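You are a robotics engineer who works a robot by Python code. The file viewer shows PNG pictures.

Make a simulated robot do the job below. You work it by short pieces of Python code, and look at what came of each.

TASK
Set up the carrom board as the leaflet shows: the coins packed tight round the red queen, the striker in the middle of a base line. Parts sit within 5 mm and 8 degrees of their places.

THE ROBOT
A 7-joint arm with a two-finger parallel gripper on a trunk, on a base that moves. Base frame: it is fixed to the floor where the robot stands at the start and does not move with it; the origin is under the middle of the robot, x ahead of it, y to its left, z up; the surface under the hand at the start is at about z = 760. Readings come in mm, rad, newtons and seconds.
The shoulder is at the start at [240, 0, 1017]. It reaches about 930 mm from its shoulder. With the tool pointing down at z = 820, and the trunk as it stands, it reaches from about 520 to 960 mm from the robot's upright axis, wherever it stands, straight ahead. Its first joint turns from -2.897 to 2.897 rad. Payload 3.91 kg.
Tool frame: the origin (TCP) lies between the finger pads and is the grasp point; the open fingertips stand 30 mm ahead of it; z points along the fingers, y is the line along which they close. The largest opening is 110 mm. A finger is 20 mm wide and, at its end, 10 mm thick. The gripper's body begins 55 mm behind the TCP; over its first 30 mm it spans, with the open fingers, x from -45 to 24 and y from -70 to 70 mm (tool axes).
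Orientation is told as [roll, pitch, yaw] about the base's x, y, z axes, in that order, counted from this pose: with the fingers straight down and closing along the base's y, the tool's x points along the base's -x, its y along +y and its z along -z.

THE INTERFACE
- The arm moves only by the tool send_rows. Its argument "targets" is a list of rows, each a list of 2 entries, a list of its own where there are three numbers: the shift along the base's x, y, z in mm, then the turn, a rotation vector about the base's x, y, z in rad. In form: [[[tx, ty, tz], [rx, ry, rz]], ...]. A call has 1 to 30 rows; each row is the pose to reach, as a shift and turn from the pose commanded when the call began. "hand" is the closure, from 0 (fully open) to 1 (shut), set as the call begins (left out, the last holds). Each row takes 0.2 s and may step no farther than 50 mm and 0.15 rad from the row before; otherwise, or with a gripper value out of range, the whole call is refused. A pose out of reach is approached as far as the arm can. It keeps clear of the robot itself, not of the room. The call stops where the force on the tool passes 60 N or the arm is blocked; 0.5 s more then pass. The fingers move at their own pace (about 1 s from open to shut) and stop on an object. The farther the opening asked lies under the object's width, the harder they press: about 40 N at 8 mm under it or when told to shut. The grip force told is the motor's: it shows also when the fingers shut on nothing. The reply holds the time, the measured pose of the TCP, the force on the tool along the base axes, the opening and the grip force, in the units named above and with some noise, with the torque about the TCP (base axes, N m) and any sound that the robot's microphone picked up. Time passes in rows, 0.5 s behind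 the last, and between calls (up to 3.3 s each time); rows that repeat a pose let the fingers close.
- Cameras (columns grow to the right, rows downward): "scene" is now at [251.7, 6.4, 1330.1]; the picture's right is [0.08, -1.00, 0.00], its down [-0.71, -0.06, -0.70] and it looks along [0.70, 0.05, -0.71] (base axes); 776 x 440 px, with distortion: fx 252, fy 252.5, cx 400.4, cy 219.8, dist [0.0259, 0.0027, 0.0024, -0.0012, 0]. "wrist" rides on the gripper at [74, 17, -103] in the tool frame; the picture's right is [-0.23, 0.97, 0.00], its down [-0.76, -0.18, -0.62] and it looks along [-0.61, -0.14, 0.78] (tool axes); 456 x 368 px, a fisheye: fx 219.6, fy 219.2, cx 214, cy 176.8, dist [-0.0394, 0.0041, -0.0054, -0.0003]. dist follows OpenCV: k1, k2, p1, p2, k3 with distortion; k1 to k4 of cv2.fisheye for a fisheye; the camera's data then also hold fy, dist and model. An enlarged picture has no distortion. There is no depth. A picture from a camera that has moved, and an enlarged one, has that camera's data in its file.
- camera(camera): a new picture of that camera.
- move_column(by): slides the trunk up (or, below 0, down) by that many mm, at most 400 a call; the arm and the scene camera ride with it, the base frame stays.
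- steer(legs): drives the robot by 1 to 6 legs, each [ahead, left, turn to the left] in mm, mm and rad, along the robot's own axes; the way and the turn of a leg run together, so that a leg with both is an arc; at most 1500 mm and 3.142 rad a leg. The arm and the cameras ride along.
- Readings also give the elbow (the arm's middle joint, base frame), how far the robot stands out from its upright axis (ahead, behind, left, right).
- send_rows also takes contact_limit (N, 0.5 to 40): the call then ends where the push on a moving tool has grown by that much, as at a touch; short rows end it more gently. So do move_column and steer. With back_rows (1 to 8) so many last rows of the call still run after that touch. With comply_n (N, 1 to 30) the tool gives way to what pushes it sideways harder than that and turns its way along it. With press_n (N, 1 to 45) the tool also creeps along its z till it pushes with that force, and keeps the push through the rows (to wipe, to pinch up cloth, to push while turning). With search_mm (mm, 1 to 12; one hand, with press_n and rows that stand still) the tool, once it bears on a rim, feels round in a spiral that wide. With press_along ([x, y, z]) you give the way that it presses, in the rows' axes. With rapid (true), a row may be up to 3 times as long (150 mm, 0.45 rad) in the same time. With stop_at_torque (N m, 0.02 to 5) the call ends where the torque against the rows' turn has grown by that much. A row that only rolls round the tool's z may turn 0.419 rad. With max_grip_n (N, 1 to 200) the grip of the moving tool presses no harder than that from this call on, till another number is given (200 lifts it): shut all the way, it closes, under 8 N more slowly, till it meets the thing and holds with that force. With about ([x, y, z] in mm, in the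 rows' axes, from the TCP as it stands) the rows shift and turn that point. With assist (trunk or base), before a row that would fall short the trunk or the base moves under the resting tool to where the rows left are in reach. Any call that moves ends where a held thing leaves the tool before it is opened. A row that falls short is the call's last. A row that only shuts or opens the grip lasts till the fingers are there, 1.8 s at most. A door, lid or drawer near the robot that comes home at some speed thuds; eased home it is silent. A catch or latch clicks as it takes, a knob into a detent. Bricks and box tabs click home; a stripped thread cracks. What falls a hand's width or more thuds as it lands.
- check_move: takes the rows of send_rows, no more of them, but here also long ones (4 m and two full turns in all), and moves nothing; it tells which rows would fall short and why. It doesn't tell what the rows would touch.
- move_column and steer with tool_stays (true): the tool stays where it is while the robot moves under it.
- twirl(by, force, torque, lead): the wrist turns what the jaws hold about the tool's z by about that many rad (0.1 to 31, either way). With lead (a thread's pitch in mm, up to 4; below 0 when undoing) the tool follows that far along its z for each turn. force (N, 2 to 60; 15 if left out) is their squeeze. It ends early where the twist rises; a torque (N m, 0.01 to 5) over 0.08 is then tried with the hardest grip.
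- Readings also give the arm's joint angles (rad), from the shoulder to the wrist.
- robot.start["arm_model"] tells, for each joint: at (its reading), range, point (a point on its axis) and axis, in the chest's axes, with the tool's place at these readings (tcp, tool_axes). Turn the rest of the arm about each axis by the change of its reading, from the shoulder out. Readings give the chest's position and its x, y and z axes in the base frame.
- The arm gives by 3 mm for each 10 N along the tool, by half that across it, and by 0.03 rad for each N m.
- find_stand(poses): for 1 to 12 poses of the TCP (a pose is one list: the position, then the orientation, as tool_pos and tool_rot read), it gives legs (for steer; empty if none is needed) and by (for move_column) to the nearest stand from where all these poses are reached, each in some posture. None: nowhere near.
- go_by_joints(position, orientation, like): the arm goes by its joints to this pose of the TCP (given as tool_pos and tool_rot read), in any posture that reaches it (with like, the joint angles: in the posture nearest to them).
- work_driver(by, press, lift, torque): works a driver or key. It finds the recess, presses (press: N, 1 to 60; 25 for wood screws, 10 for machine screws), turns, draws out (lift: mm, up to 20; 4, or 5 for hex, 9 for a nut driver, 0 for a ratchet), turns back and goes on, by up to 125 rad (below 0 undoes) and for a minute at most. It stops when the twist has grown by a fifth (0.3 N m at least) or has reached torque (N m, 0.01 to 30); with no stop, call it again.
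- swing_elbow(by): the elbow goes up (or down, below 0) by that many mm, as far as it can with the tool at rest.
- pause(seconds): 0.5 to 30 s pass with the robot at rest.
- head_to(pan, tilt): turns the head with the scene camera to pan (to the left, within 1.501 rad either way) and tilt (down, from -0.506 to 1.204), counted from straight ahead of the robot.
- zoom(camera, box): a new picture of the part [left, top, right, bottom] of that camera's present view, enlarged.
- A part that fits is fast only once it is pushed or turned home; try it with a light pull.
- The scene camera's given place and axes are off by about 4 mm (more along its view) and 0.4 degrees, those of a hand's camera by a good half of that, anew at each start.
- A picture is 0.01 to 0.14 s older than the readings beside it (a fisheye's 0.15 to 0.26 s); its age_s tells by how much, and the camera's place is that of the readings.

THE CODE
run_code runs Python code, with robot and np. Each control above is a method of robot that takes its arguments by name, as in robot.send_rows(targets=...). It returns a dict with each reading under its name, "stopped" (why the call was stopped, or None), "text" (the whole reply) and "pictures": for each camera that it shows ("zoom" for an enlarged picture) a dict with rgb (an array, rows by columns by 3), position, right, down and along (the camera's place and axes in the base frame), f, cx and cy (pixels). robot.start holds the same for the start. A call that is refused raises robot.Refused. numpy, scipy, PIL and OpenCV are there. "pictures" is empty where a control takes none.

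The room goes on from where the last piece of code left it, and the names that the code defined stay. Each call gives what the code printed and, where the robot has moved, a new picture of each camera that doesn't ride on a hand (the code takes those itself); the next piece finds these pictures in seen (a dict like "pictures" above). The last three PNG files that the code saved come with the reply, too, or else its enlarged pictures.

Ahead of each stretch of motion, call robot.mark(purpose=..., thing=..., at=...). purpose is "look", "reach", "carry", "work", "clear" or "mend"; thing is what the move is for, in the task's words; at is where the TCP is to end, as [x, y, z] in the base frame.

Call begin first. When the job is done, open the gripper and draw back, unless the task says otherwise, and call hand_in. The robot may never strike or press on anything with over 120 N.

Request:
begin()

```text
The code runs in /workdir/runs/start0.
t: 0.0
tool_pos: [445.4, 226.8, 1040.9]
tool_rot: [0.001, 0.0, 0.0]
contact_force: [0.5, 0.2, 0.2]
wrist_torque: [0.0, 0.01, 0.02]
grip_width: 110.0
finger_force: 0.0
joint angles: [-2.026, 1.833, 0.979, 2.227, 0.984, 1.843, 2.777]
elbow: [114.3, 322.8, 1128.6]
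trunk travel left (down, up): [-532.0, 150.0]
robot x, y, heading: [-2.4, -0.9, -0.002]
stands out: [492.0, 340.0, 395.0, 340.0]
chest position: [140.3, -0.3, 1017.5]
chest axes: [[1.0, 0.0, 0.0], [0.0, 1.0, 0.0], [0.0, 0.0, 1.0]]
head pan, tilt: [0.079, 0.791]
at 0 s; pictures: scene
```

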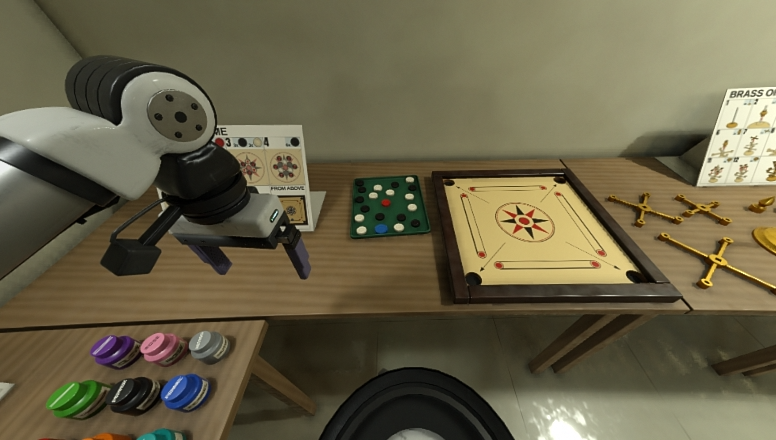

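```python
from PIL import Image
import cv2, json
print(robot.start.keys())
print(robot.start['arm_model'])
def save(p,name):
    Image.fromarray(p['rgb']).save(name)
z1=robot.zoom(camera='scene',box=[200,115,330,240]); save(z1['pictures']['zoom'],'a.png')
z2=robot.zoom(camera='scene',box=[335,165,445,245]); save(z2['pictures']['zoom'],'b.png')
w=robot.camera(camera='wrist'); save(w['pictures']['wrist'],'c.png')
print(z2['text'])
print({k:v for k,v in z2['pictures']['zoom'].items() if k!='rgb'}, z2['pictures']['zoom']['rgb'].shape)
print({k:v for k,v in w['pictures']['wrist'].items() if k!='rgb'})
```

```text
dict_keys(['stopped', 'text', 't', 'tool_pos', 'tool_rot', 'contact_force', 'wrist_torque', 'grip_width', 'finger_force', 'joint angles', 'elbow', 'trunk travel left (down, up)', 'robot x, y, heading', 'stands out', 'chest position', 'chest axes', 'head pan, tilt', 'pictures', 'arm_model'])
{'at': [-2.02615, 1.83207, 0.97913, 2.22721, 0.98384, 1.84324, 2.77699], 'range': [[-2.86234, 2.86234], [-1.15192, 2.16421], [-2.56563, 2.56563], [0.03491, 2.56563], [-2.86234, 2.86234], [-2.00713, 2.00713], [-3.00197, 3.00197]], 'point': [[100.0, 0.0, 100.0], [100.0, 0.0, 0.0], [54.1, 93.7, 27.9], [-24.4, 320.7, 112.0], [84.8, 310.5, 161.8], [305.1, 226.6, 227.7], [305.1, 226.6, 157.7]], 'axis': [[0.0, 0.0, -1.0], [0.8981, 0.4397, 0.0], [-0.4248, 0.8677, 0.2582], [0.4067, 0.4378, -0.8019], [0.9, -0.3428, 0.2693], [0.356, 0.9345, 0.0], [0.0002, -0.0001, -1.0]], 'slides': [False, False, False, False, False, False, False], 'tcp': [305.2, 226.6, 22.7], 'tool_axes': [[-1.0, -0.0006, -0.0002], [-0.0006, 1.0, -0.0001], [0.0002, -0.0001, -1.0]]}
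5.55 times; it has an f, cx and cy of its own
{'position': array([ 251.7,    6.4, 1330.1]), 'right': array([ 0.078, -0.997,  0.   ]), 'down': array([-0.709 , -0.0555, -0.703 ]), 'along': array([ 0.7009,  0.0548, -0.7112]), 'f': 1397.4, 'cx': 445.1, 'cy': 303.2, 'age_s': 0.04} (443, 776, 3)
{'position': array([ 370. ,  242.7, 1142.6]), 'right': array([ 2.256e-01,  9.742e-01, -5.000e-04]), 'down': array([ 0.7623, -0.1763,  0.6229]), 'along': array([ 0.6066, -0.1409, -0.7823]), 'f': 219.6, 'cx': 214.0, 'cy': 176.8, 'fy': 219.2, 'dist': array([-0.0394,  0.0041, -0.0054, -0.0003]), 'model': 'fisheye', 'age_s': 0.208}
at 0 s; pictures: a.png, b.png, c.png
```

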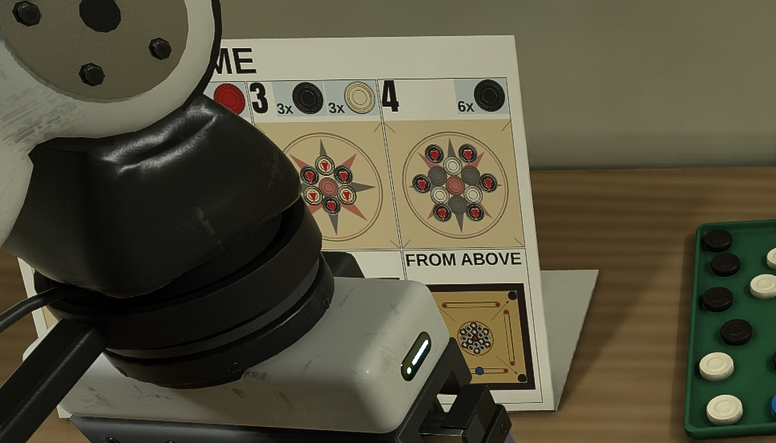

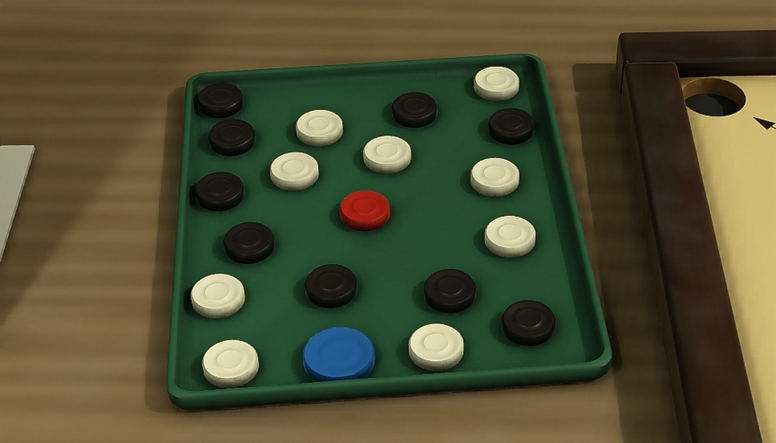

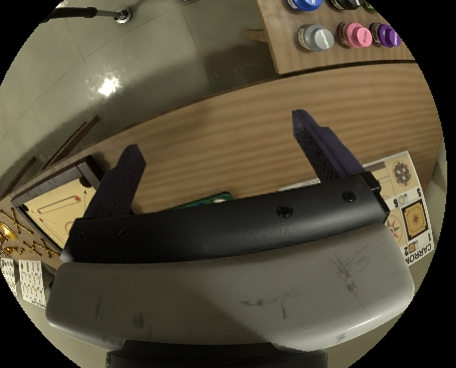

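```python
zb=robot.zoom(camera='scene',box=[425,160,690,310]); save(zb['pictures']['zoom'],'a.png')
zc=robot.zoom(camera='scene',box=[480,195,570,250]); save(zc['pictures']['zoom'],'b.png')
zw=robot.zoom(camera='wrist',box=[360,140,450,275]); save(zw['pictures']['zoom'],'c.png')
```

```text
at 0 s; pictures: a.png, b.png, c.png
```

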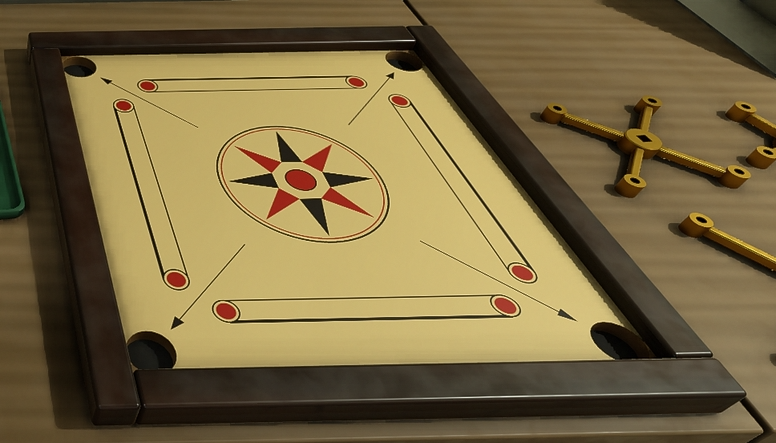

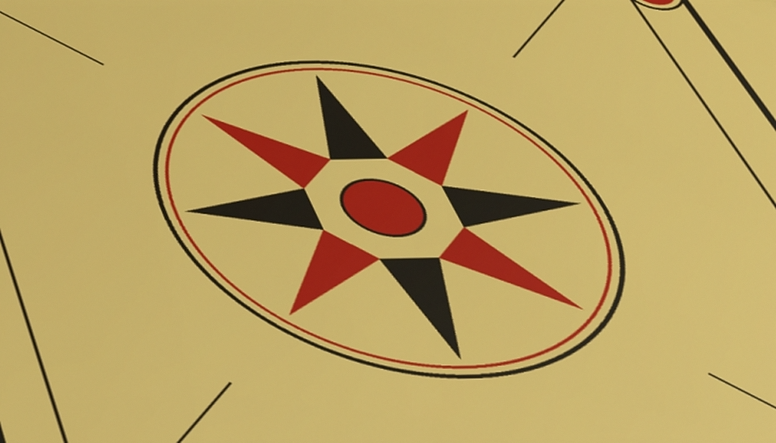

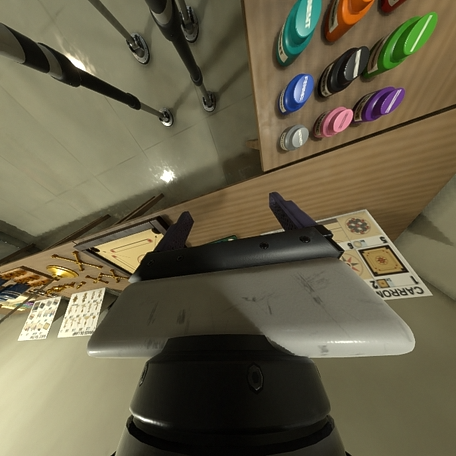

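```python
zw=robot.zoom(camera='wrist',box=[365,150,436,255]); p=zw['pictures']['zoom']; print(zw['text'])
Image.fromarray(p['rgb']).rotate(180).resize((912,912),Image.LANCZOS).save('a.png')
def ray(p,u,v):
    if 'dist' in p and p.get('model')=='fisheye':
        K=np.array([[p['f'],0,p['cx']],[0,p['fy'],p['cy']],[0,0,1.]])
        x,y=cv2.fisheye.undistortPoints(np.array([[[u,v]]],float),K,np.array(p['dist'],float))[0,0]
    elif 'dist' in p:
        K=np.array([[p['f'],0,p['cx']],[0,p['fy'],p['cy']],[0,0,1.]])
        x,y=cv2.undistortPoints(np.array([[[u,v]]],float),K,np.array(p['dist'],float))[0,0]
    else:
        x=(u-p['cx'])/p['f']; y=(v-p['cy'])/p['f']
    d=np.array(p['along'])+x*np.array(p['right'])+y*np.array(p['down'])
    return d/np.linalg.norm(d)
def onz(p,u,v,z):
    d=ray(p,u,v); o=np.array(p['position'],float)
    return o+d*(z-o[2])/d[2]
np.set_printoptions(precision=1,suppress=True)
P=z2['pictures']['zoom']
for n,uv in dict(q=(365,206),s=(339,350),sl=(303,352),sr=(375,352),ql=(340,207),qr=(390,207),t1=(187,75),t2=(540,55),t3=(610,365),t4=(170,398)).items(): print(n,onz(P,*uv,770))
P=zc['pictures']['zoom']
for n,uv in dict(c=(383,208),up=(317,76),dn=(460,358),l=(187,211),r=(579,203)).items(): print(n,onz(P,*uv,770))
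P=zb['pictures']['zoom']
for n,uv in dict(a=(226,311),b=(505,305),c=(175,279),d=(123,105),e=(147,86),f=(355,82),g=(399,101),h=(522,272)).items(): print(n,onz(P,*uv,770))
P=z1['pictures']['zoom']
print(onz(P,555,410,760),onz(P,65,416,760))
```

```text
0.88 times; it has an f, cx and cy of its own
q [882.4 104.3 770. ]
s [763.4 104.5 770. ]
sl [760.4 123.8 770. ]
sr [763.4  84.7 770. ]
ql [880.3 119.3 770. ]
qr [882.6  89.2 770. ]
t1 [1005.1  239.3  770. ]
t2 [1046.6    3.5  770. ]
t3 [763.9 -42.9 770. ]
t4 [722.2 188.9 770. ]
c [ 829.4 -332.9  770. ]
up [ 905.2 -325.9  770. ]
dn [ 754.2 -340.5  770. ]
l [ 821.8 -257.3  770. ]
r [ 838.  -409.1  770. ]
a [ 655.9 -222.8  770. ]
b [ 682.1 -474.7  770. ]
c [ 688.4 -182.5  770. ]
d [ 938.4 -158.9  770. ]
e [ 976.4 -191.   770. ]
f [1003.8 -441.9  770. ]
g [ 971. -482.  770.]
h [ 722.  -507.5  770. ]
[746.2 309.2 760. ] [706.9 722.7 760. ]
at 0 s; pictures: a.png
```

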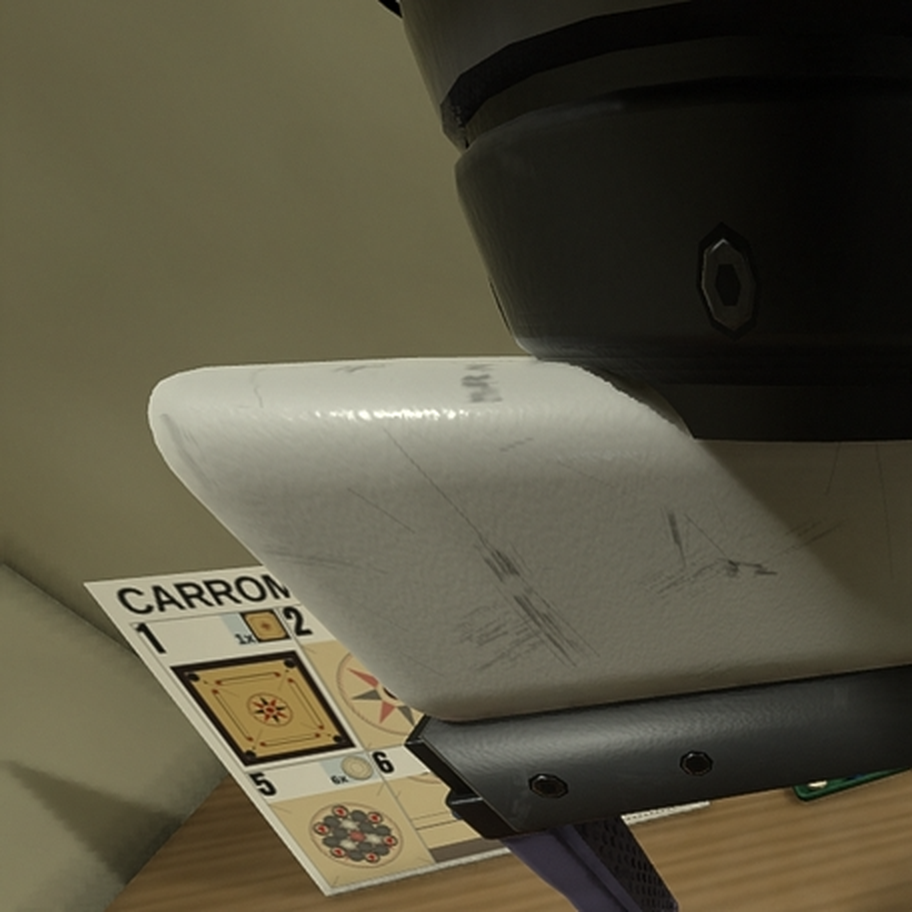

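```python
for n,box in zip('abc',[[230,148,270,185],[268,148,308,185],[275,190,315,230]]):
    z=robot.zoom(camera='scene',box=box); save(z['pictures']['zoom'],n+'.png'); print(z['text'])
```

```text
12.07 times; it has an f, cx and cy of its own
12.04 times; it has an f, cx and cy of its own
11.11 times; it has an f, cx and cy of its own
at 0 s; pictures: a.png, b.png, c.png
```

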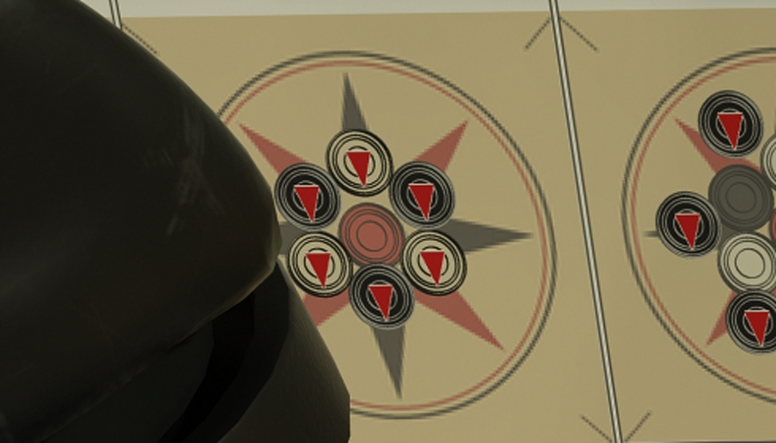

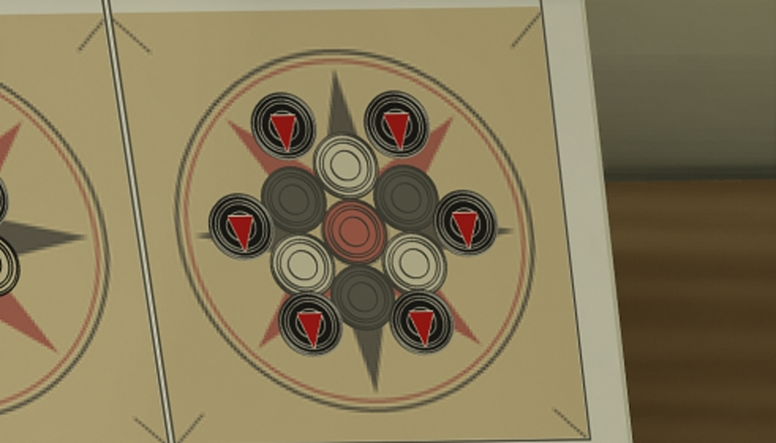

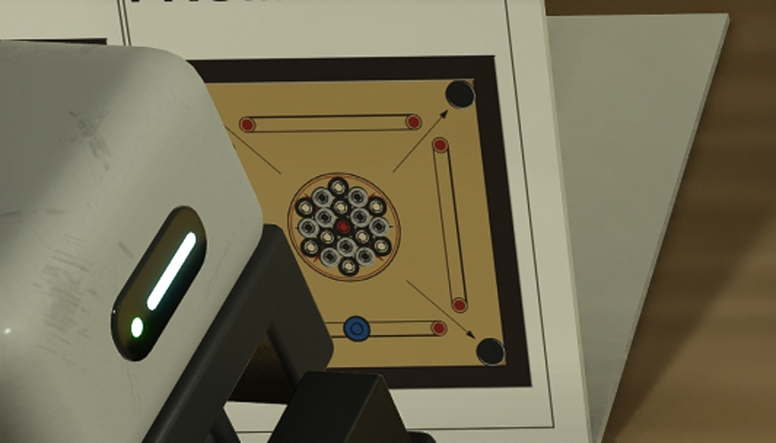

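```python
zf=robot.zoom(camera='scene',box=[255,205,335,290]); save(zf['pictures']['zoom'],'a.png')
zl=robot.zoom(camera='wrist',box=[85,130,175,220]); zr=robot.zoom(camera='wrist',box=[275,95,365,185])
Image.fromarray(np.hstack([zl['pictures']['zoom']['rgb'],zr['pictures']['zoom']['rgb']])).save('b.png')
zg=robot.zoom(camera='scene',box=[220,290,620,440]); save(zg['pictures']['zoom'],'c.png')
S=robot.start['pictures']['scene']
print('leg L',onz(S,313,412,0),'leg R',onz(S,533,371,0),'side corner',onz(S,267,320,760),onz(S,232,438,760),'edge',onz(S,400,314,760),onz(S,690,309,760))
for z in (200,300,400): print(z,onz(S,410,368,z),onz(S,320,438,z),onz(S,513,438,z))
W=w['pictures']['wrist']; print(onz(W,124,16,0),onz(W,187,1,0))
print(robot.find_stand(poses=[[1020,30,795,0,0,0],[985,215,795,0,0,0],[750,160,795,0,0,0],[890,-330,805,0,0,0],[669,-349,805,0,0,0]])['text'])
```

```text
leg L [411.3 384.8   0. ] leg R [ 636.9 -577.9    0. ] side corner [473.6 326.2 760. ] [279.  292.4 760. ] edge [508.6  27.3 760. ] [ 581.4 -636.2  760. ]
200 [547.9  -9.1 200. ] [322.6 281.6 200. ] [ 373.8 -363.8  200. ]
300 [521.7  -7.7 300. ] [316.3 257.3 300. ] [ 363. -331.  300.]
400 [495.5  -6.3 400. ] [310.  232.9 400. ] [ 352.2 -298.3  400. ]
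[ 124.7 -174.2    0. ] [165.2 155.5   0. ]
legs: [[225.0, 0.0, 0.0]]
by: 0.0
at 0 s; pictures: scene, a.png, b.png, c.png
```

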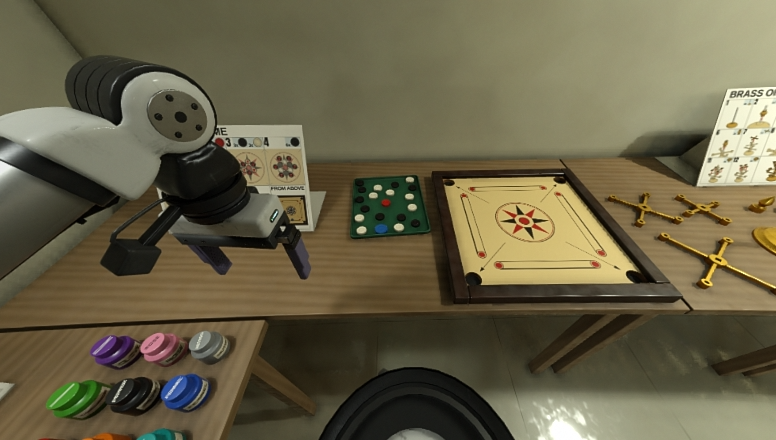

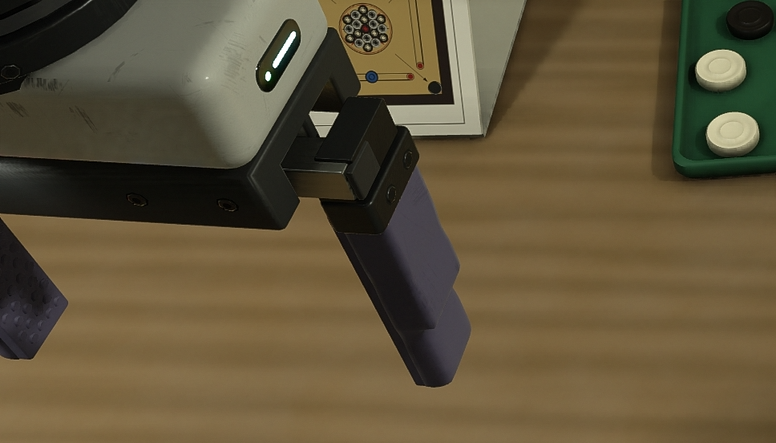

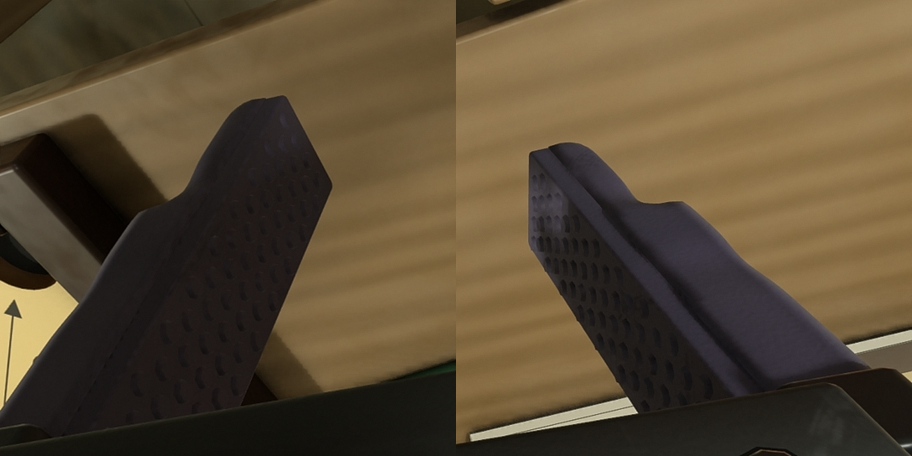

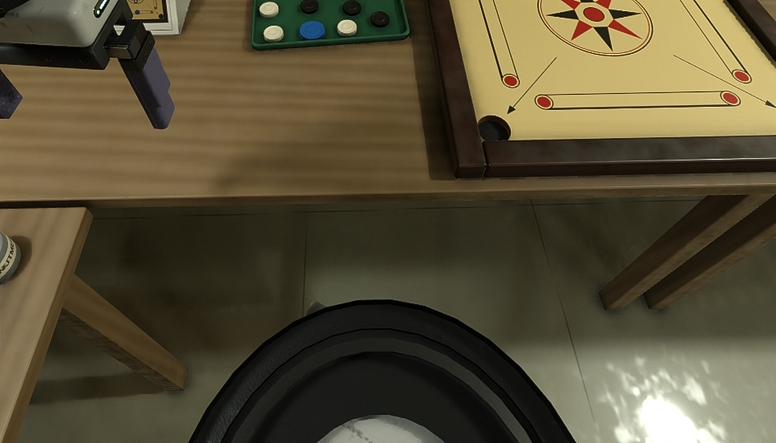

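```python
from scipy.spatial.transform import Rotation as Rot
from PIL import ImageDraw
R0=np.diag([-1.,1,-1])
def Rtool(rpy): return Rot.from_euler('xyz',rpy).as_matrix()@R0
def proj(p,X):
    X=np.asarray(X,float); d=X-np.array(p['position'],float)
    x=d@np.array(p['right']); y=d@np.array(p['down']); z=d@np.array(p['along'])
    if 'dist' in p and p.get('model')=='fisheye':
        r=np.hypot(x,y); th=np.arctan2(r,z); k=p['dist']
        td=th*(1+k[0]*th**2+k[1]*th**4+k[2]*th**6+k[3]*th**8)
        return np.stack([p['cx']+p['f']*td*x/r,p['cy']+p['fy']*td*y/r],-1)
    x=x/z;y=y/z
    if 'dist' in p:
        k1,k2,p1,p2,k3=p['dist']; r2=x*x+y*y; g=1+k1*r2+k2*r2*r2+k3*r2**3
        xd=x*g+2*p1*x*y+p2*(r2+2*x*x); yd=y*g+p1*(r2+2*y*y)+2*p2*x*y
        return np.stack([p['cx']+p['f']*xd,p['cy']+p['fy']*yd],-1)
    return np.stack([p['cx']+p['f']*x,p['cy']+p['f']*y],-1)
def zoom_at(cam,X,half,P=None):
    if P is None: P=robot.camera(camera=cam)['pictures'][cam]
    u,v=proj(P,X); hv=half*(440/776 if cam=='scene' else 1)
    return robot.zoom(camera=cam,box=[float(u-half),float(v-hv),float(u+half),float(v+hv)])['pictures']['zoom']
A={}
A['tray']=z2['pictures']['zoom']; A['c']=zc['pictures']['zoom']
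for n,X in dict(near=(669,-349,770),far=(990,-316,770),left=(813,-170,770),right=(846,-495,770)).items(): A[n]=zoom_at('scene',X,64,S)
r=robot.camera(camera='wrist'); print(r['text'])
T=np.array(robot.start['tool_pos']); Rt=Rtool(robot.start['tool_rot'])
tips=np.array([[10,-55,30],[-10,-55,30],[10,55,30],[-10,55,30],[10,-65,30],[-10,-65,30],[10,65,30]])@Rt.T+T
ims=[]
for p in (zl,zr,zf):
    p=p['pictures']['zoom']; im=Image.fromarray(p['rgb']); d=ImageDraw.Draw(im)
    uv=proj(p,tips); print(uv,p['f'])
    for u,v in uv: d.ellipse([u-2,v-2,u+2,v+2],outline='yellow')
    ims.append(np.array(im))
Image.fromarray(np.hstack(ims[:2])).save('a.png'); Image.fromarray(ims[2]).save('b.png')
```

```text
taken
[[ 299.9  122.2]
 [ 347.4  212.9]
 [ 958.5  -16. ]
 [ 957.5   95.3]
 [ 246.6  133.4]
 [ 297.6  222.5]
 [1025.9  -30.2]] 888.8
[[-469.2  297. ]
 [-430.1  371.6]
 [  72.9  183.2]
 [  72.   274.9]
 [-513.   306.2]
 [-471.   379.5]
 [ 128.3  171.6]] 731.5
[[390.1 385.5]
 [415.7 324.6]
 [  8.  358.5]
 [ 47.1 299.5]
 [425.5 388. ]
 [449.8 326.9]
 [-26.2 356.1]] 1321.8
at 0 s; pictures: a.png, b.png
```

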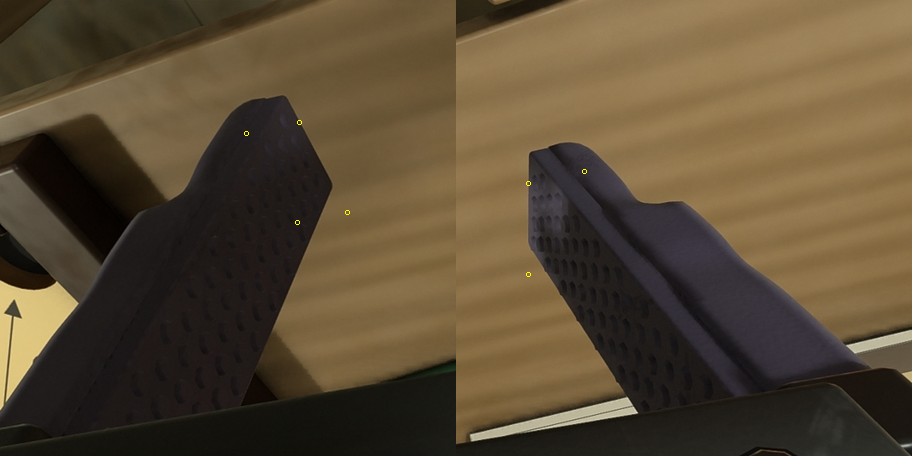

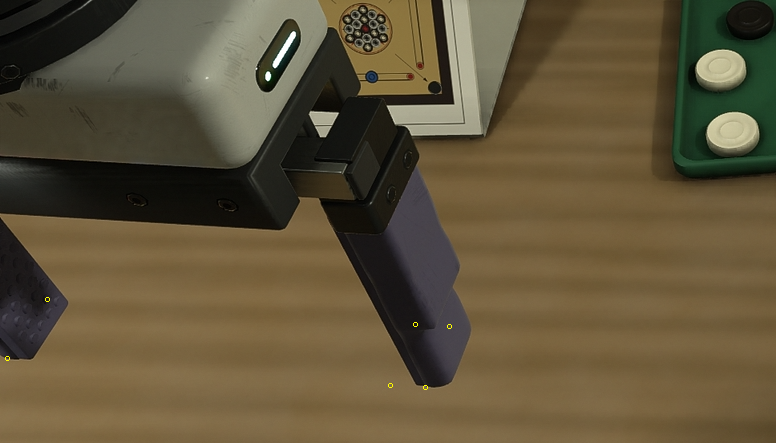

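```python
A['zl']=zl['pictures']['zoom'];A['zr']=zr['pictures']['zoom'];A['zf']=zf['pictures']['zoom']
robot.mark(purpose='reach',thing='red queen',at=[882,104,795])
r=robot.steer(legs=[[180,0,0]]); print(r['text'])
r1=r
```

```text
t: 2.8
tool_pos: [623.6, 226.4, 1040.2]
tool_rot: [0.001, 0.0, 0.0]
contact_force: [0.2, 0.4, 0.4]
wrist_torque: [-0.05, 0.04, -0.02]
grip_width: 110.0
finger_force: 0.0
joint angles: [-1.99, 1.78, 0.956, 2.227, 1.004, 1.895, 2.742]
elbow: [303.5, 328.8, 1112.1]
trunk travel left (down, up): [-532.0, 150.0]
robot x, y, heading: [180.9, 0.2, -0.005]
stands out: [493.0, 340.0, 404.0, 340.0]
chest position: [318.8, -1.1, 1017.6]
chest axes: [[1.0, -0.0001, -0.0004], [0.0001, 1.0, 0.0], [0.0004, 0.0, 1.0]]
head pan, tilt: [0.079, 0.791]
at 3 s; pictures: scene
```

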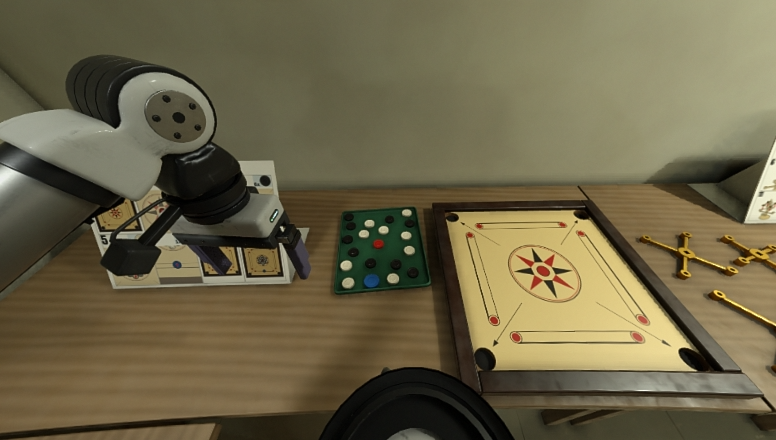

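```python
S=robot.camera(camera='scene')['pictures']['scene']
print({k:v for k,v in S.items() if k!='rgb'})
B={}
for n,X in dict(tray=(870,100,770),c=(829,-333,770),near=(669,-349,770),nearl=(656,-223,770),nearr=(682,-475,770),far=(990,-316,770),left=(813,-170,770),right=(846,-495,770)).items(): B[n]=zoom_at('scene',X,80 if n in('tray','near') else 64,S)
B['trayf']=zoom_at('scene',(960,115,770),50,S);B['trayn']=zoom_at('scene',(790,85,770),54,S)
l1=robot.zoom(camera='scene',box=[100,240,215,295])['pictures']['zoom'];l2=robot.zoom(camera='scene',box=[195,232,295,290])['pictures']['zoom']
Image.fromarray(np.vstack([l1['rgb'],l2['rgb']])).save('a.png')
Image.fromarray(np.vstack([B['trayf']['rgb'],B['trayn']['rgb']])).save('b.png')
Image.fromarray(np.vstack([B['c']['rgb'],B['near']['rgb']])).save('c.png')
```

```text
{'position': array([ 430.2,    6.4, 1329.9]), 'right': array([ 0.1, -1. ,  0. ]), 'down': array([-0.7, -0.1, -0.7]), 'along': array([ 0.7,  0.1, -0.7]), 'f': 252.0, 'cx': 400.4, 'cy': 219.8, 'fy': 252.5, 'dist': array([ 0.,  0.,  0., -0.,  0.]), 'model': 'radial', 'age_s': 0.024}
at 3 s; pictures: a.png, b.png, c.png
```

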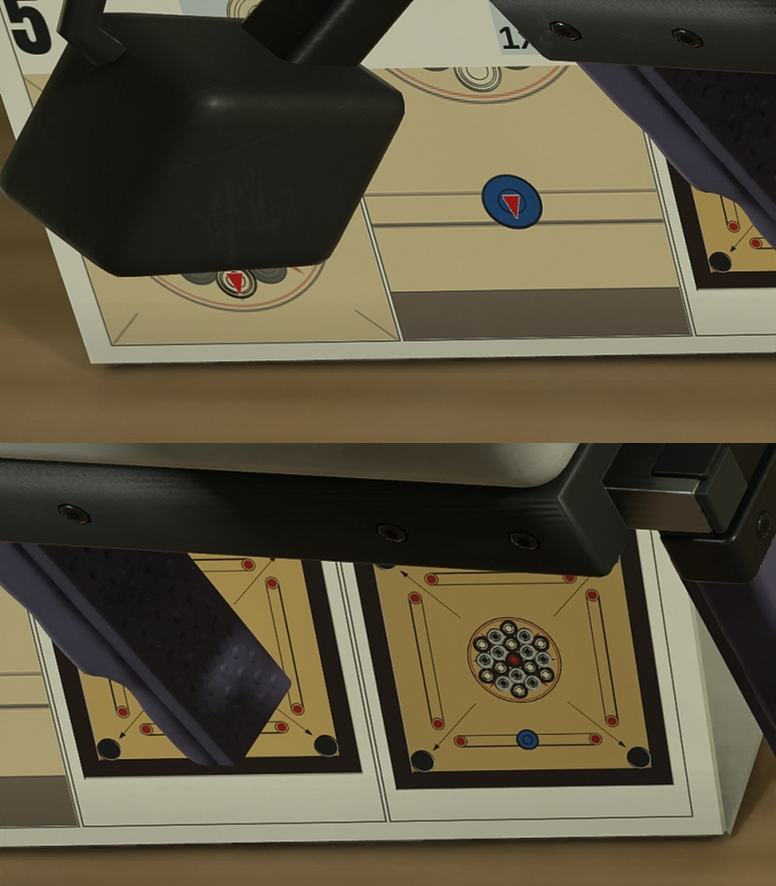

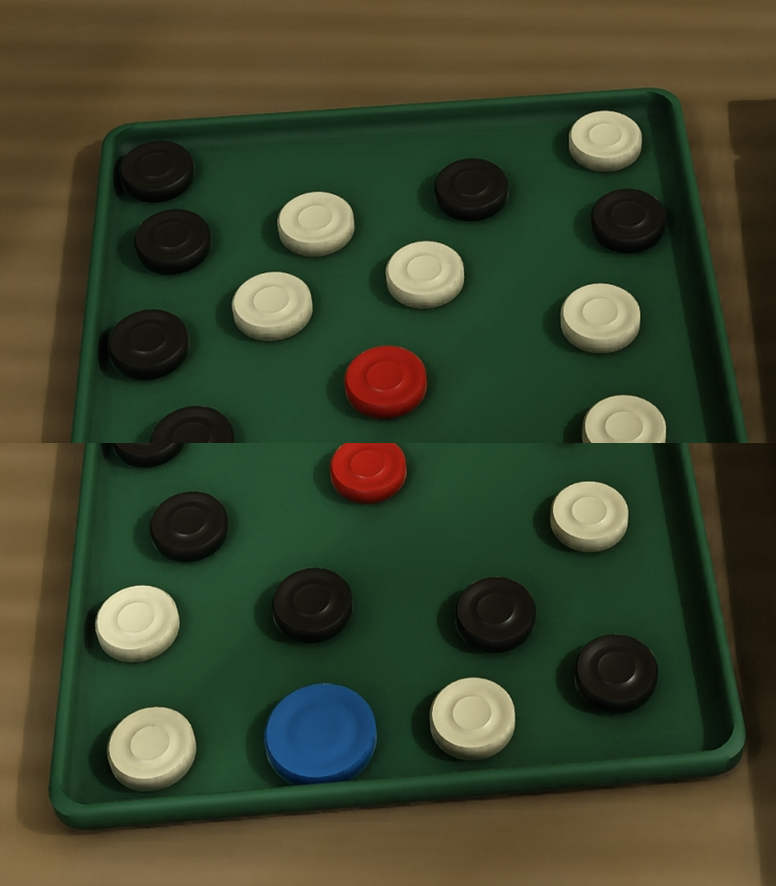

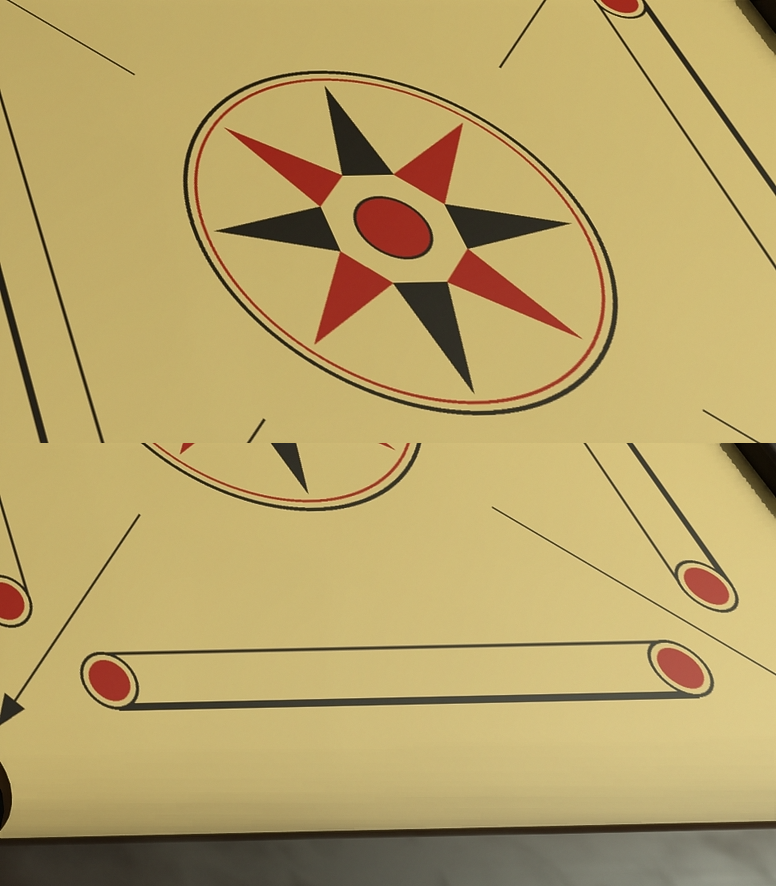

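```python
from scipy.optimize import least_squares
from scipy import ndimage as ndi
def samp(p,X,img=None):
    uv=proj(p,X); img=p['rgb'] if img is None else img
    sh=uv.shape[:-1]; uv=uv.reshape(sh[0],-1,2).astype(np.float32)
    out=cv2.remap(img.astype(np.float32),uv[...,0],uv[...,1],cv2.INTER_LINEAR,borderValue=0)
    return out.reshape(sh+out.shape[2:])
def ortho(p,c,z,half,s=5):
    n=int(2*half*s)+1; g=(np.arange(n)-(n-1)/2)/s
    X=np.zeros((n,n,3)); X[...,0]=c[0]-g[:,None]; X[...,1]=c[1]-g[None,:]; X[...,2]=z
    return samp(p,X),X
def redspot(p,c,z,half=18):
    c=np.array(c[:2],float)
    for i in range(3):
        im,X=ortho(p,c,z,half)
        m=(im[...,0]>1.7*im[...,1])&(im[...,0]>80)
        l,n=ndi.label(m); k=l[l.shape[0]//2,l.shape[1]//2]
        if k==0: k=np.argmax(np.bincount(l.ravel())[1:])+1
        m=l==k; c=X[m].mean(0)[:2]
    return np.r_[c,z],2*np.sqrt(m.sum()/25/np.pi)
def trayfit(p,c,z,r0=15):
    # silhouette (stadium) fit at mid height
    f=p['rgb'].astype(np.float32); f=cv2.GaussianBlur(f,(0,0),0.8)
    F=(f[...,1]-f[...,0])/(f[...,1]+f[...,0]+6)
    c=np.array(c[:2],float); a=np.linspace(0,2*np.pi,90,endpoint=False); n=np.c_[np.cos(a),np.sin(a)]
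    par=np.r_[c,r0,1.5]
    for it,wd in enumerate((7,4,2.5)):
        v=par[:2]-np.array(p['position'][:2]); v/=np.linalg.norm(v)
        rr=(par[2]+par[3]*abs(n@v))[:,None]+np.arange(-wd,wd,0.1)[None]
        X=np.concatenate([par[:2]+rr[...,None]*n[:,None],np.full(rr.shape+(1,),z)],-1)
        if it<2:
            g=ndi.gaussian_filter1d(samp(p,X,F),3,axis=1,order=1)
        else:
            g1=np.maximum(ndi.gaussian_filter1d(samp(p,X,F),6,axis=1,order=1),0)
            g=np.linalg.norm(ndi.gaussian_filter1d(samp(p,X,f),3,axis=1,order=1),axis=-1)*(g1>0.4*g1.max(1,keepdims=True))
        E=X[np.arange(90),g.argmax(1),:2]
        def res(q):
            d=E-q[:2]; t=np.clip(d@v,-abs(q[3]),abs(q[3])); return np.linalg.norm(d-t[:,None]*v,axis=1)-q[2]
        s=least_squares(res,par,loss='cauchy',f_scale=0.3); par=s.x; par[3]=abs(par[3])
    return np.r_[par[:2],z],par[2],par[3],np.median(abs(s.fun))
px=dict(Q=(365,210),S=(339,355),K1=(220,100),K2=(232,137),K3=(219,191),K4=(249,242),K5=(331,285),K6=(450,290),K7=(529,322),K8=(415,109),K9=(512,125),
 W1=(319,127),W2=(294,171),W3=(387,154),W4=(497,83),W5=(495,177),W6=(510,236),W7=(218,296),W8=(230,363),W9=(436,346))
np.set_printoptions(precision=2,suppress=True)
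def tri(obs):
    M=np.zeros((3,3));b=np.zeros(3)
    for o,X in obs:
        d=X-o; d=d/np.linalg.norm(d); Q=np.eye(3)-np.outer(d,d); M+=Q; b+=Q@o
    return np.linalg.solve(M,b)
OBS=[] # (cam, pic, name, uv, sigma_mm)
for k,uv in px.items():
    c=onz(A['tray'],*uv,767); r0=20 if k=='S' else 15
    a=trayfit(A['tray'],c,767,r0); pb=B['trayf'] if c[0]>865 else B['trayn']; b=trayfit(pb,a[0],767,r0)
    OBS+= [('scene',A['tray'],k,proj(A['tray'],a[0]),.4),('scene',pb,k,proj(pb,b[0]),.3)]
    print(k,a[0],np.array(a[1:]),b[0],np.array(b[1:]),tri([(A['tray']['position'],a[0]),(pb['position'],b[0])]))
bs=dict(C=((829,-333),'c','c'),nl=((656,-223),'near','nearl'),nr=((682,-475),'near','nearr'),ln=((688,-182),'left','nearl'),lf=((938,-159),'left','far'),fl=((976,-191),'far','far'),fr=((1004,-442),'far','far'),rf=((971,-482),'right','far'),rn=((722,-507),'right','nearr'))
for k,(c,pa,pb) in bs.items():
    o=[]
    for p in (A[pa],B[pb]):
        uv=proj(p,np.r_[c,770])
        if not(30<uv[0]<746 and 25<uv[1]<418):
            print(k,'out',uv); 
            if p is A[pa]: p=zb['pictures']['zoom']
            else: p=zoom_at('scene',np.r_[c,770],64,S)
        X,d=redspot(p,c,770); o.append((p['position'],X)); OBS.append(('scene',p,k,proj(p,X),.25)); print(k,X,round(d,1),end=' ')
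    print(tri(o))
```

```text
Q [882.   104.68 767.  ] [14.83  3.62  0.13] [882.05 105.04 767.  ] [14.86  2.33  0.06] [881.98 104.85 767.06]
S [765.01 105.56 767.  ] [18.69  0.    0.2 ] [765.12 104.52 767.  ] [20.14  0.    0.48] [765.6  105.17 766.27]
K1 [984.35 213.12 767.  ] [14.26  4.45  0.19] [984.55 213.47 767.  ] [14.31  3.4   0.1 ] [984.7  213.37 766.79]
K2 [946.2  198.37 767.  ] [14.33  4.04  0.16] [946.3  198.73 767.  ] [14.57  2.87  0.11] [946.2  198.53 767.05]
K3 [893.09 196.01 767.  ] [14.24  4.    0.16] [893.35 196.31 767.  ] [14.34  2.85  0.1 ] [893.75 196.34 766.46]
K4 [848.69 169.95 767.  ] [14.63  3.16  0.14] [848.84 170.31 767.  ] [14.74  2.05  0.09] [848.94 170.19 766.82]
K5 [816.29 116.51 767.  ] [14.62  2.99  0.15] [816.29 116.75 767.  ] [14.4   2.31  0.12] [816.19 116.61 767.13]
K6 [817.59  48.28 767.  ] [14.66  2.95  0.14] [817.38  48.27 767.  ] [14.23  2.34  0.15] [816.92  48.23 767.67]
K7 [795.77   2.46 767.  ] [14.74  2.7   0.16] [795.45   2.47 767.  ] [14.38  2.01  0.19] [794.79   2.47 768.01]
K8 [984.15  84.32 767.  ] [14.45  4.25  0.15] [984.05  84.6  767.  ] [14.67  2.93  0.11] [983.6   84.4  767.44]
K9 [971.86  20.15 767.  ] [14.51  4.05  0.21] [971.46  20.46 767.  ] [14.75  2.8   0.13] [970.2   20.27 768.3 ]
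W1 [959.95 143.63 767.  ] [14.89  3.81  0.1 ] [959.88 143.95 767.  ] [14.91  2.78  0.05] [959.39 143.68 767.48]
W2 [915.63 153.14 767.  ] [14.87  3.55  0.11] [915.54 153.45 767.  ] [14.96  2.5   0.06] [915.06 153.16 767.52]
W3 [936.48  97.02 767.  ] [14.98  3.51  0.1 ] [936.25  97.32 767.  ] [14.97  2.54  0.06] [935.44  97.03 767.88]
W4 [1016.74   31.88  767.  ] [14.86  4.27  0.17] [1016.32   32.21  767.  ] [14.91  3.14  0.08] [1014.85   31.98  768.4 ]
W5 [919.68  27.81 767.  ] [14.91  3.56  0.08] [919.3   28.09 767.  ] [14.91  2.52  0.07] [918.2   27.9  768.26]
W6 [865.87  15.92 767.  ] [14.93  3.16  0.08] [868.06  16.02 767.  ] [14.59  0.    0.18] [873.48  16.09 760.03]
W7 [802.92 179.66 767.  ] [14.95  2.91  0.08] [802.98 179.97 767.  ] [14.94  1.99  0.05] [802.92 179.8  767.05]
W8 [751.87 162.72 767.  ] [14.84  2.82  0.1 ] [752.01 163.04 767.  ] [14.91  1.73  0.09] [752.13 162.95 766.76]
W9 [772.9   52.31 767.  ] [14.94  2.68  0.07] [772.67  52.48 767.  ] [14.8   1.88  0.11] [772.18  52.33 767.79]
C [ 829.95 -332.89  770.  ] 29.5 C [ 826.27 -332.55  770.  ] 29.6 [ 818.6  -326.11  780.92]
nl [ 656.3  -222.69  770.  ] 17.2 nl [ 652.86 -222.41  770.  ] 17.2 [ 648.74 -218.29  780.42]
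nr [ 681.96 -474.67  770.  ] 17.1 nr [ 677.79 -474.54  770.  ] 16.9 [ 672.21 -463.73  782.66]
ln out [449.1  420.22]
ln [ 688.33 -183.14  770.  ] 16.9 ln [ 685.06 -183.08  770.  ] 17.2 [ 680.5  -179.71  780.04]
lf [ 937.75 -159.12  770.  ] 17.1 lf [ 934.49 -158.9   770.  ] 17.2 [ 925.61 -156.09  779.89]
fl [ 977.04 -191.47  770.  ] 17.1 fl [ 973.94 -191.28  770.  ] 17.2 [ 964.86 -188.06  779.38]
fr [1003.93 -443.06  770.  ] 17.1 fr [1000.07 -442.88  770.  ] 17.2 [ 988.37 -433.71  781.54]
rf [ 972.15 -482.74  770.  ] 17.1 rf out [750.37 268.33]
rf [ 968.16 -482.6   770.  ] 17.2 [ 956.65 -472.17  782.02]
rn [ 721.48 -507.33  770.  ] 17.1 rn [ 717.34 -507.25  770.  ] 17.0 [ 710.87 -495.71  782.63]
at 3 s; pictures: 038_zoom.png
```

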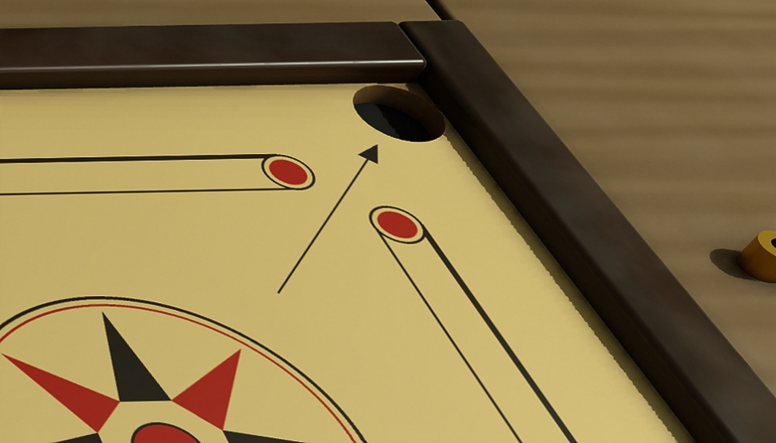

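```python
OBS=[o for o in OBS if not(o[2]=='S' or (o[2]=='W6' and o[1] is B['trayf']))]
b=trayfit(B['trayn'],(866,16),767); OBS.append(('scene',B['trayn'],'W6',proj(B['trayn'],b[0]),.3))
FIX=[('wrist',A['zl'],tips[0],(285,95),.4),('wrist',A['zl'],tips[1],(333,186),.4),('wrist',A['zr'],tips[2],(73,151),.4),('wrist',A['zr'],tips[3],(72,245),.4),
     ('scene',A['zf'],tips[0],(416,384),.8),('scene',A['zf'],tips[2],(33,359),.8),('scene',A['zf'],tips[3],(69,303),.8)]
CAL=dict(scene=np.zeros(6),wrist=np.zeros(6))
def cor(p,cam,e=None):
    e=CAL[cam] if e is None else e
    M=np.c_[p['right'],p['down'],p['along']]; M2=M@Rot.from_rotvec(e[3:]/1000).as_matrix()
    q=dict(p); q['position']=np.array(p['position'])+M@e[:3]; q['right'],q['down'],q['along']=M2.T; return q
PT={}
ZP=dict(coin=None,board=None)
def BA(verbose=True):
    names=sorted({o[2] for o in OBS}); isb=lambda k:k in bs
    groups=sorted({(o[0],)+tuple(np.round(np.array(o[1]['position'])/6)) for o in OBS})
    gi=[groups.index((o[0],)+tuple(np.round(np.array(o[1]['position'])/6))) for o in OBS]
    x0=[CAL['scene'],CAL['wrist'],[767,780]]
    for k in names:
        o=[o for o in OBS if o[2]==k][0]; x0.append(onz(o[1],*o[3],780 if isb(k) else 767)[:2])
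    x0.append(np.zeros(3*len(groups))); x0=np.concatenate(x0); ng=14+2*len(names)
    def res(x):
        e=dict(scene=x[:6],wrist=x[6:12]); r=[x[:6]/[4,4,6,7,7,7],x[6:12]/[2.5,2.5,4,4,4,4],x[ng:]/0.3]
        if ZP['coin']: r.append([(x[12]-ZP['coin'])/.4])
        if ZP['board']: r.append([(x[13]-ZP['board'])/.4])
        for (cam,p,k,uv,s),g in zip(OBS,gi):
            i=names.index(k); X=np.r_[x[14+2*i:16+2*i],x[13] if isb(k) else x[12]]+x[ng+3*g:ng+3*g+3]
            q=cor(p,cam,e[cam]); r.append((proj(q,X)-uv)*((X-q['position'])@q['along'])/q['f']/s)
        for cam,p,X,uv,s in FIX:
            q=cor(p,cam,e[cam]); r.append((proj(q,X)-uv)*((X-q['position'])@q['along'])/q['f']/s)
        return np.concatenate(r)
    s=least_squares(res,x0,loss='soft_l1'); x=s.x
    CAL['scene']=x[:6];CAL['wrist']=x[6:12]
    for i,k in enumerate(names): PT[k]=np.r_[x[14+2*i:16+2*i],x[13] if isb(k) else x[12]]
    sd=np.sqrt(np.diag(np.linalg.inv(s.jac.T@s.jac)))
    if verbose: print(CAL,'z',x[12:14],'sd',sd[:16],'rms',np.sqrt(np.mean(s.fun**2)),'max',abs(s.fun).max(),'\nfix',s.fun[-2*len(FIX):],'\ngroups',x[ng:])
    return s
s=BA(); print(PT['Q'],PT['C'],(PT['nl']+PT['nr'])/2)
cur=np.array(r1['tool_pos'])
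for X in ([882,110,795],[1016,35,795],[984,217,795],[752,166,795],[820,-322,810],[660,-337,810]):
    for yaw in (-55,-25,66,126):
        c=robot.check_move(targets=[[list(np.array(X)-cur),[0,0,np.radians(yaw)]]]); print(X,yaw,c['text'][:200].replace('\n',' '))
```

```text
{'scene': array([-3.9 ,  1.13,  1.01,  1.02, -6.26,  4.75]), 'wrist': array([ 1.26,  4.64,  3.56, -0.97,  0.21,  2.77])} z [767.19 777.69] sd [2.34 1.23 3.54 1.79 2.61 2.52 0.7  0.68 0.57 4.13 3.86 3.62 3.46 3.81
 2.62 2.7 ] rms 0.3192371685471274 max 1.854669994868582 
fix [-0.34 -1.31  0.55  0.32 -0.12 -0.11  0.03  1.12 -0.79  0.47 -0.1   0.26
  0.72 -0.79] 
groups [-0.   -0.03 -0.03  0.    0.03  0.03]
[881.13 113.6  767.19] [ 818.19 -317.01  777.69] [ 660.52 -332.37  777.69]
[882, 110, 795] -55 would fall short: row 1 (row 1: joint 6, 7 at its end (1 is at the shoulder); short by 148.0 mm and 0.384 rad; another posture of the arm reaches the last pose; with assist the robot looks for a place
[882, 110, 795] -25 every row is in reach
[882, 110, 795] 66 every row is in reach
[882, 110, 795] 126 every row is in reach
[1016, 35, 795] -55 would fall short: row 1 (row 1: joint 7 at its end (1 is at the shoulder); short by 178.0 mm and 0.349 rad; another posture of the arm reaches the last pose; with assist the robot looks for a place fr
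[1016, 35, 795] -25 every row is in reach
[1016, 35, 795] 66 every row is in reach
[1016, 35, 795] 126 every row is in reach
[984, 217, 795] -55 would fall short: row 1 (row 1: joint 6, 7 at its end (1 is at the shoulder); short by 253.0 mm and 0.576 rad; another posture of the arm reaches the last pose; with assist the robot looks for a place
[984, 217, 795] -25 would fall short: row 1 (row 1: joint 7 at its end (1 is at the shoulder); short by 126.0 mm and 0.14 rad; another posture of the arm reaches the last pose; with assist the robot looks for a place fro
[984, 217, 795] 66 every row is in reach
[984, 217, 795] 126 every row is in reach
[752, 166, 795] -55 would fall short: row 1 (row 1: joint 6, 7 at its end (1 is at the shoulder); short by 132.0 mm and 0.471 rad; another posture of the arm reaches the last pose; with assist the robot looks for a place
[752, 166, 795] -25 every row is in reach
[752, 166, 795] 66 every row is in reach
[752, 166, 795] 126 every row is in reach
[820, -322, 810] -55 every row is in reach
[820, -322, 810] -25 every row is in reach
[820, -322, 810] 66 every row is in reach
[820, -322, 810] 126 every row is in reach
[660, -337, 810] -55 would fall short: row 1 (row 1: joint 4 at its end (1 is at the shoulder); short by 421.0 mm and 0.663 rad; another posture of the arm reaches the last pose; with assist the robot looks for a place fr
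[660, -337, 810] -25 would fall short: row 1 (row 1: joint 4 at its end (1 is at the shoulder); short by 423.0 mm and 0.297 rad; another posture of the arm reaches the last pose; with assist the robot looks for a place fr
[660, -337, 810] 66 would fall short: row 1 (row 1: joint 4 at its end (1 is at the shoulder); short by 423.0 mm and 0.803 rad; another posture of the arm reaches the last pose; with assist the robot looks for a place fr
[660, -337, 810] 126 would fall short: row 1 (row 1: joint 4 at its end (1 is at the shoulder); short by 417.0 mm and 1.501 rad; another posture of the arm reaches the last pose; with assist the robot looks for a place fr
at 3 s; pictures: scene
```

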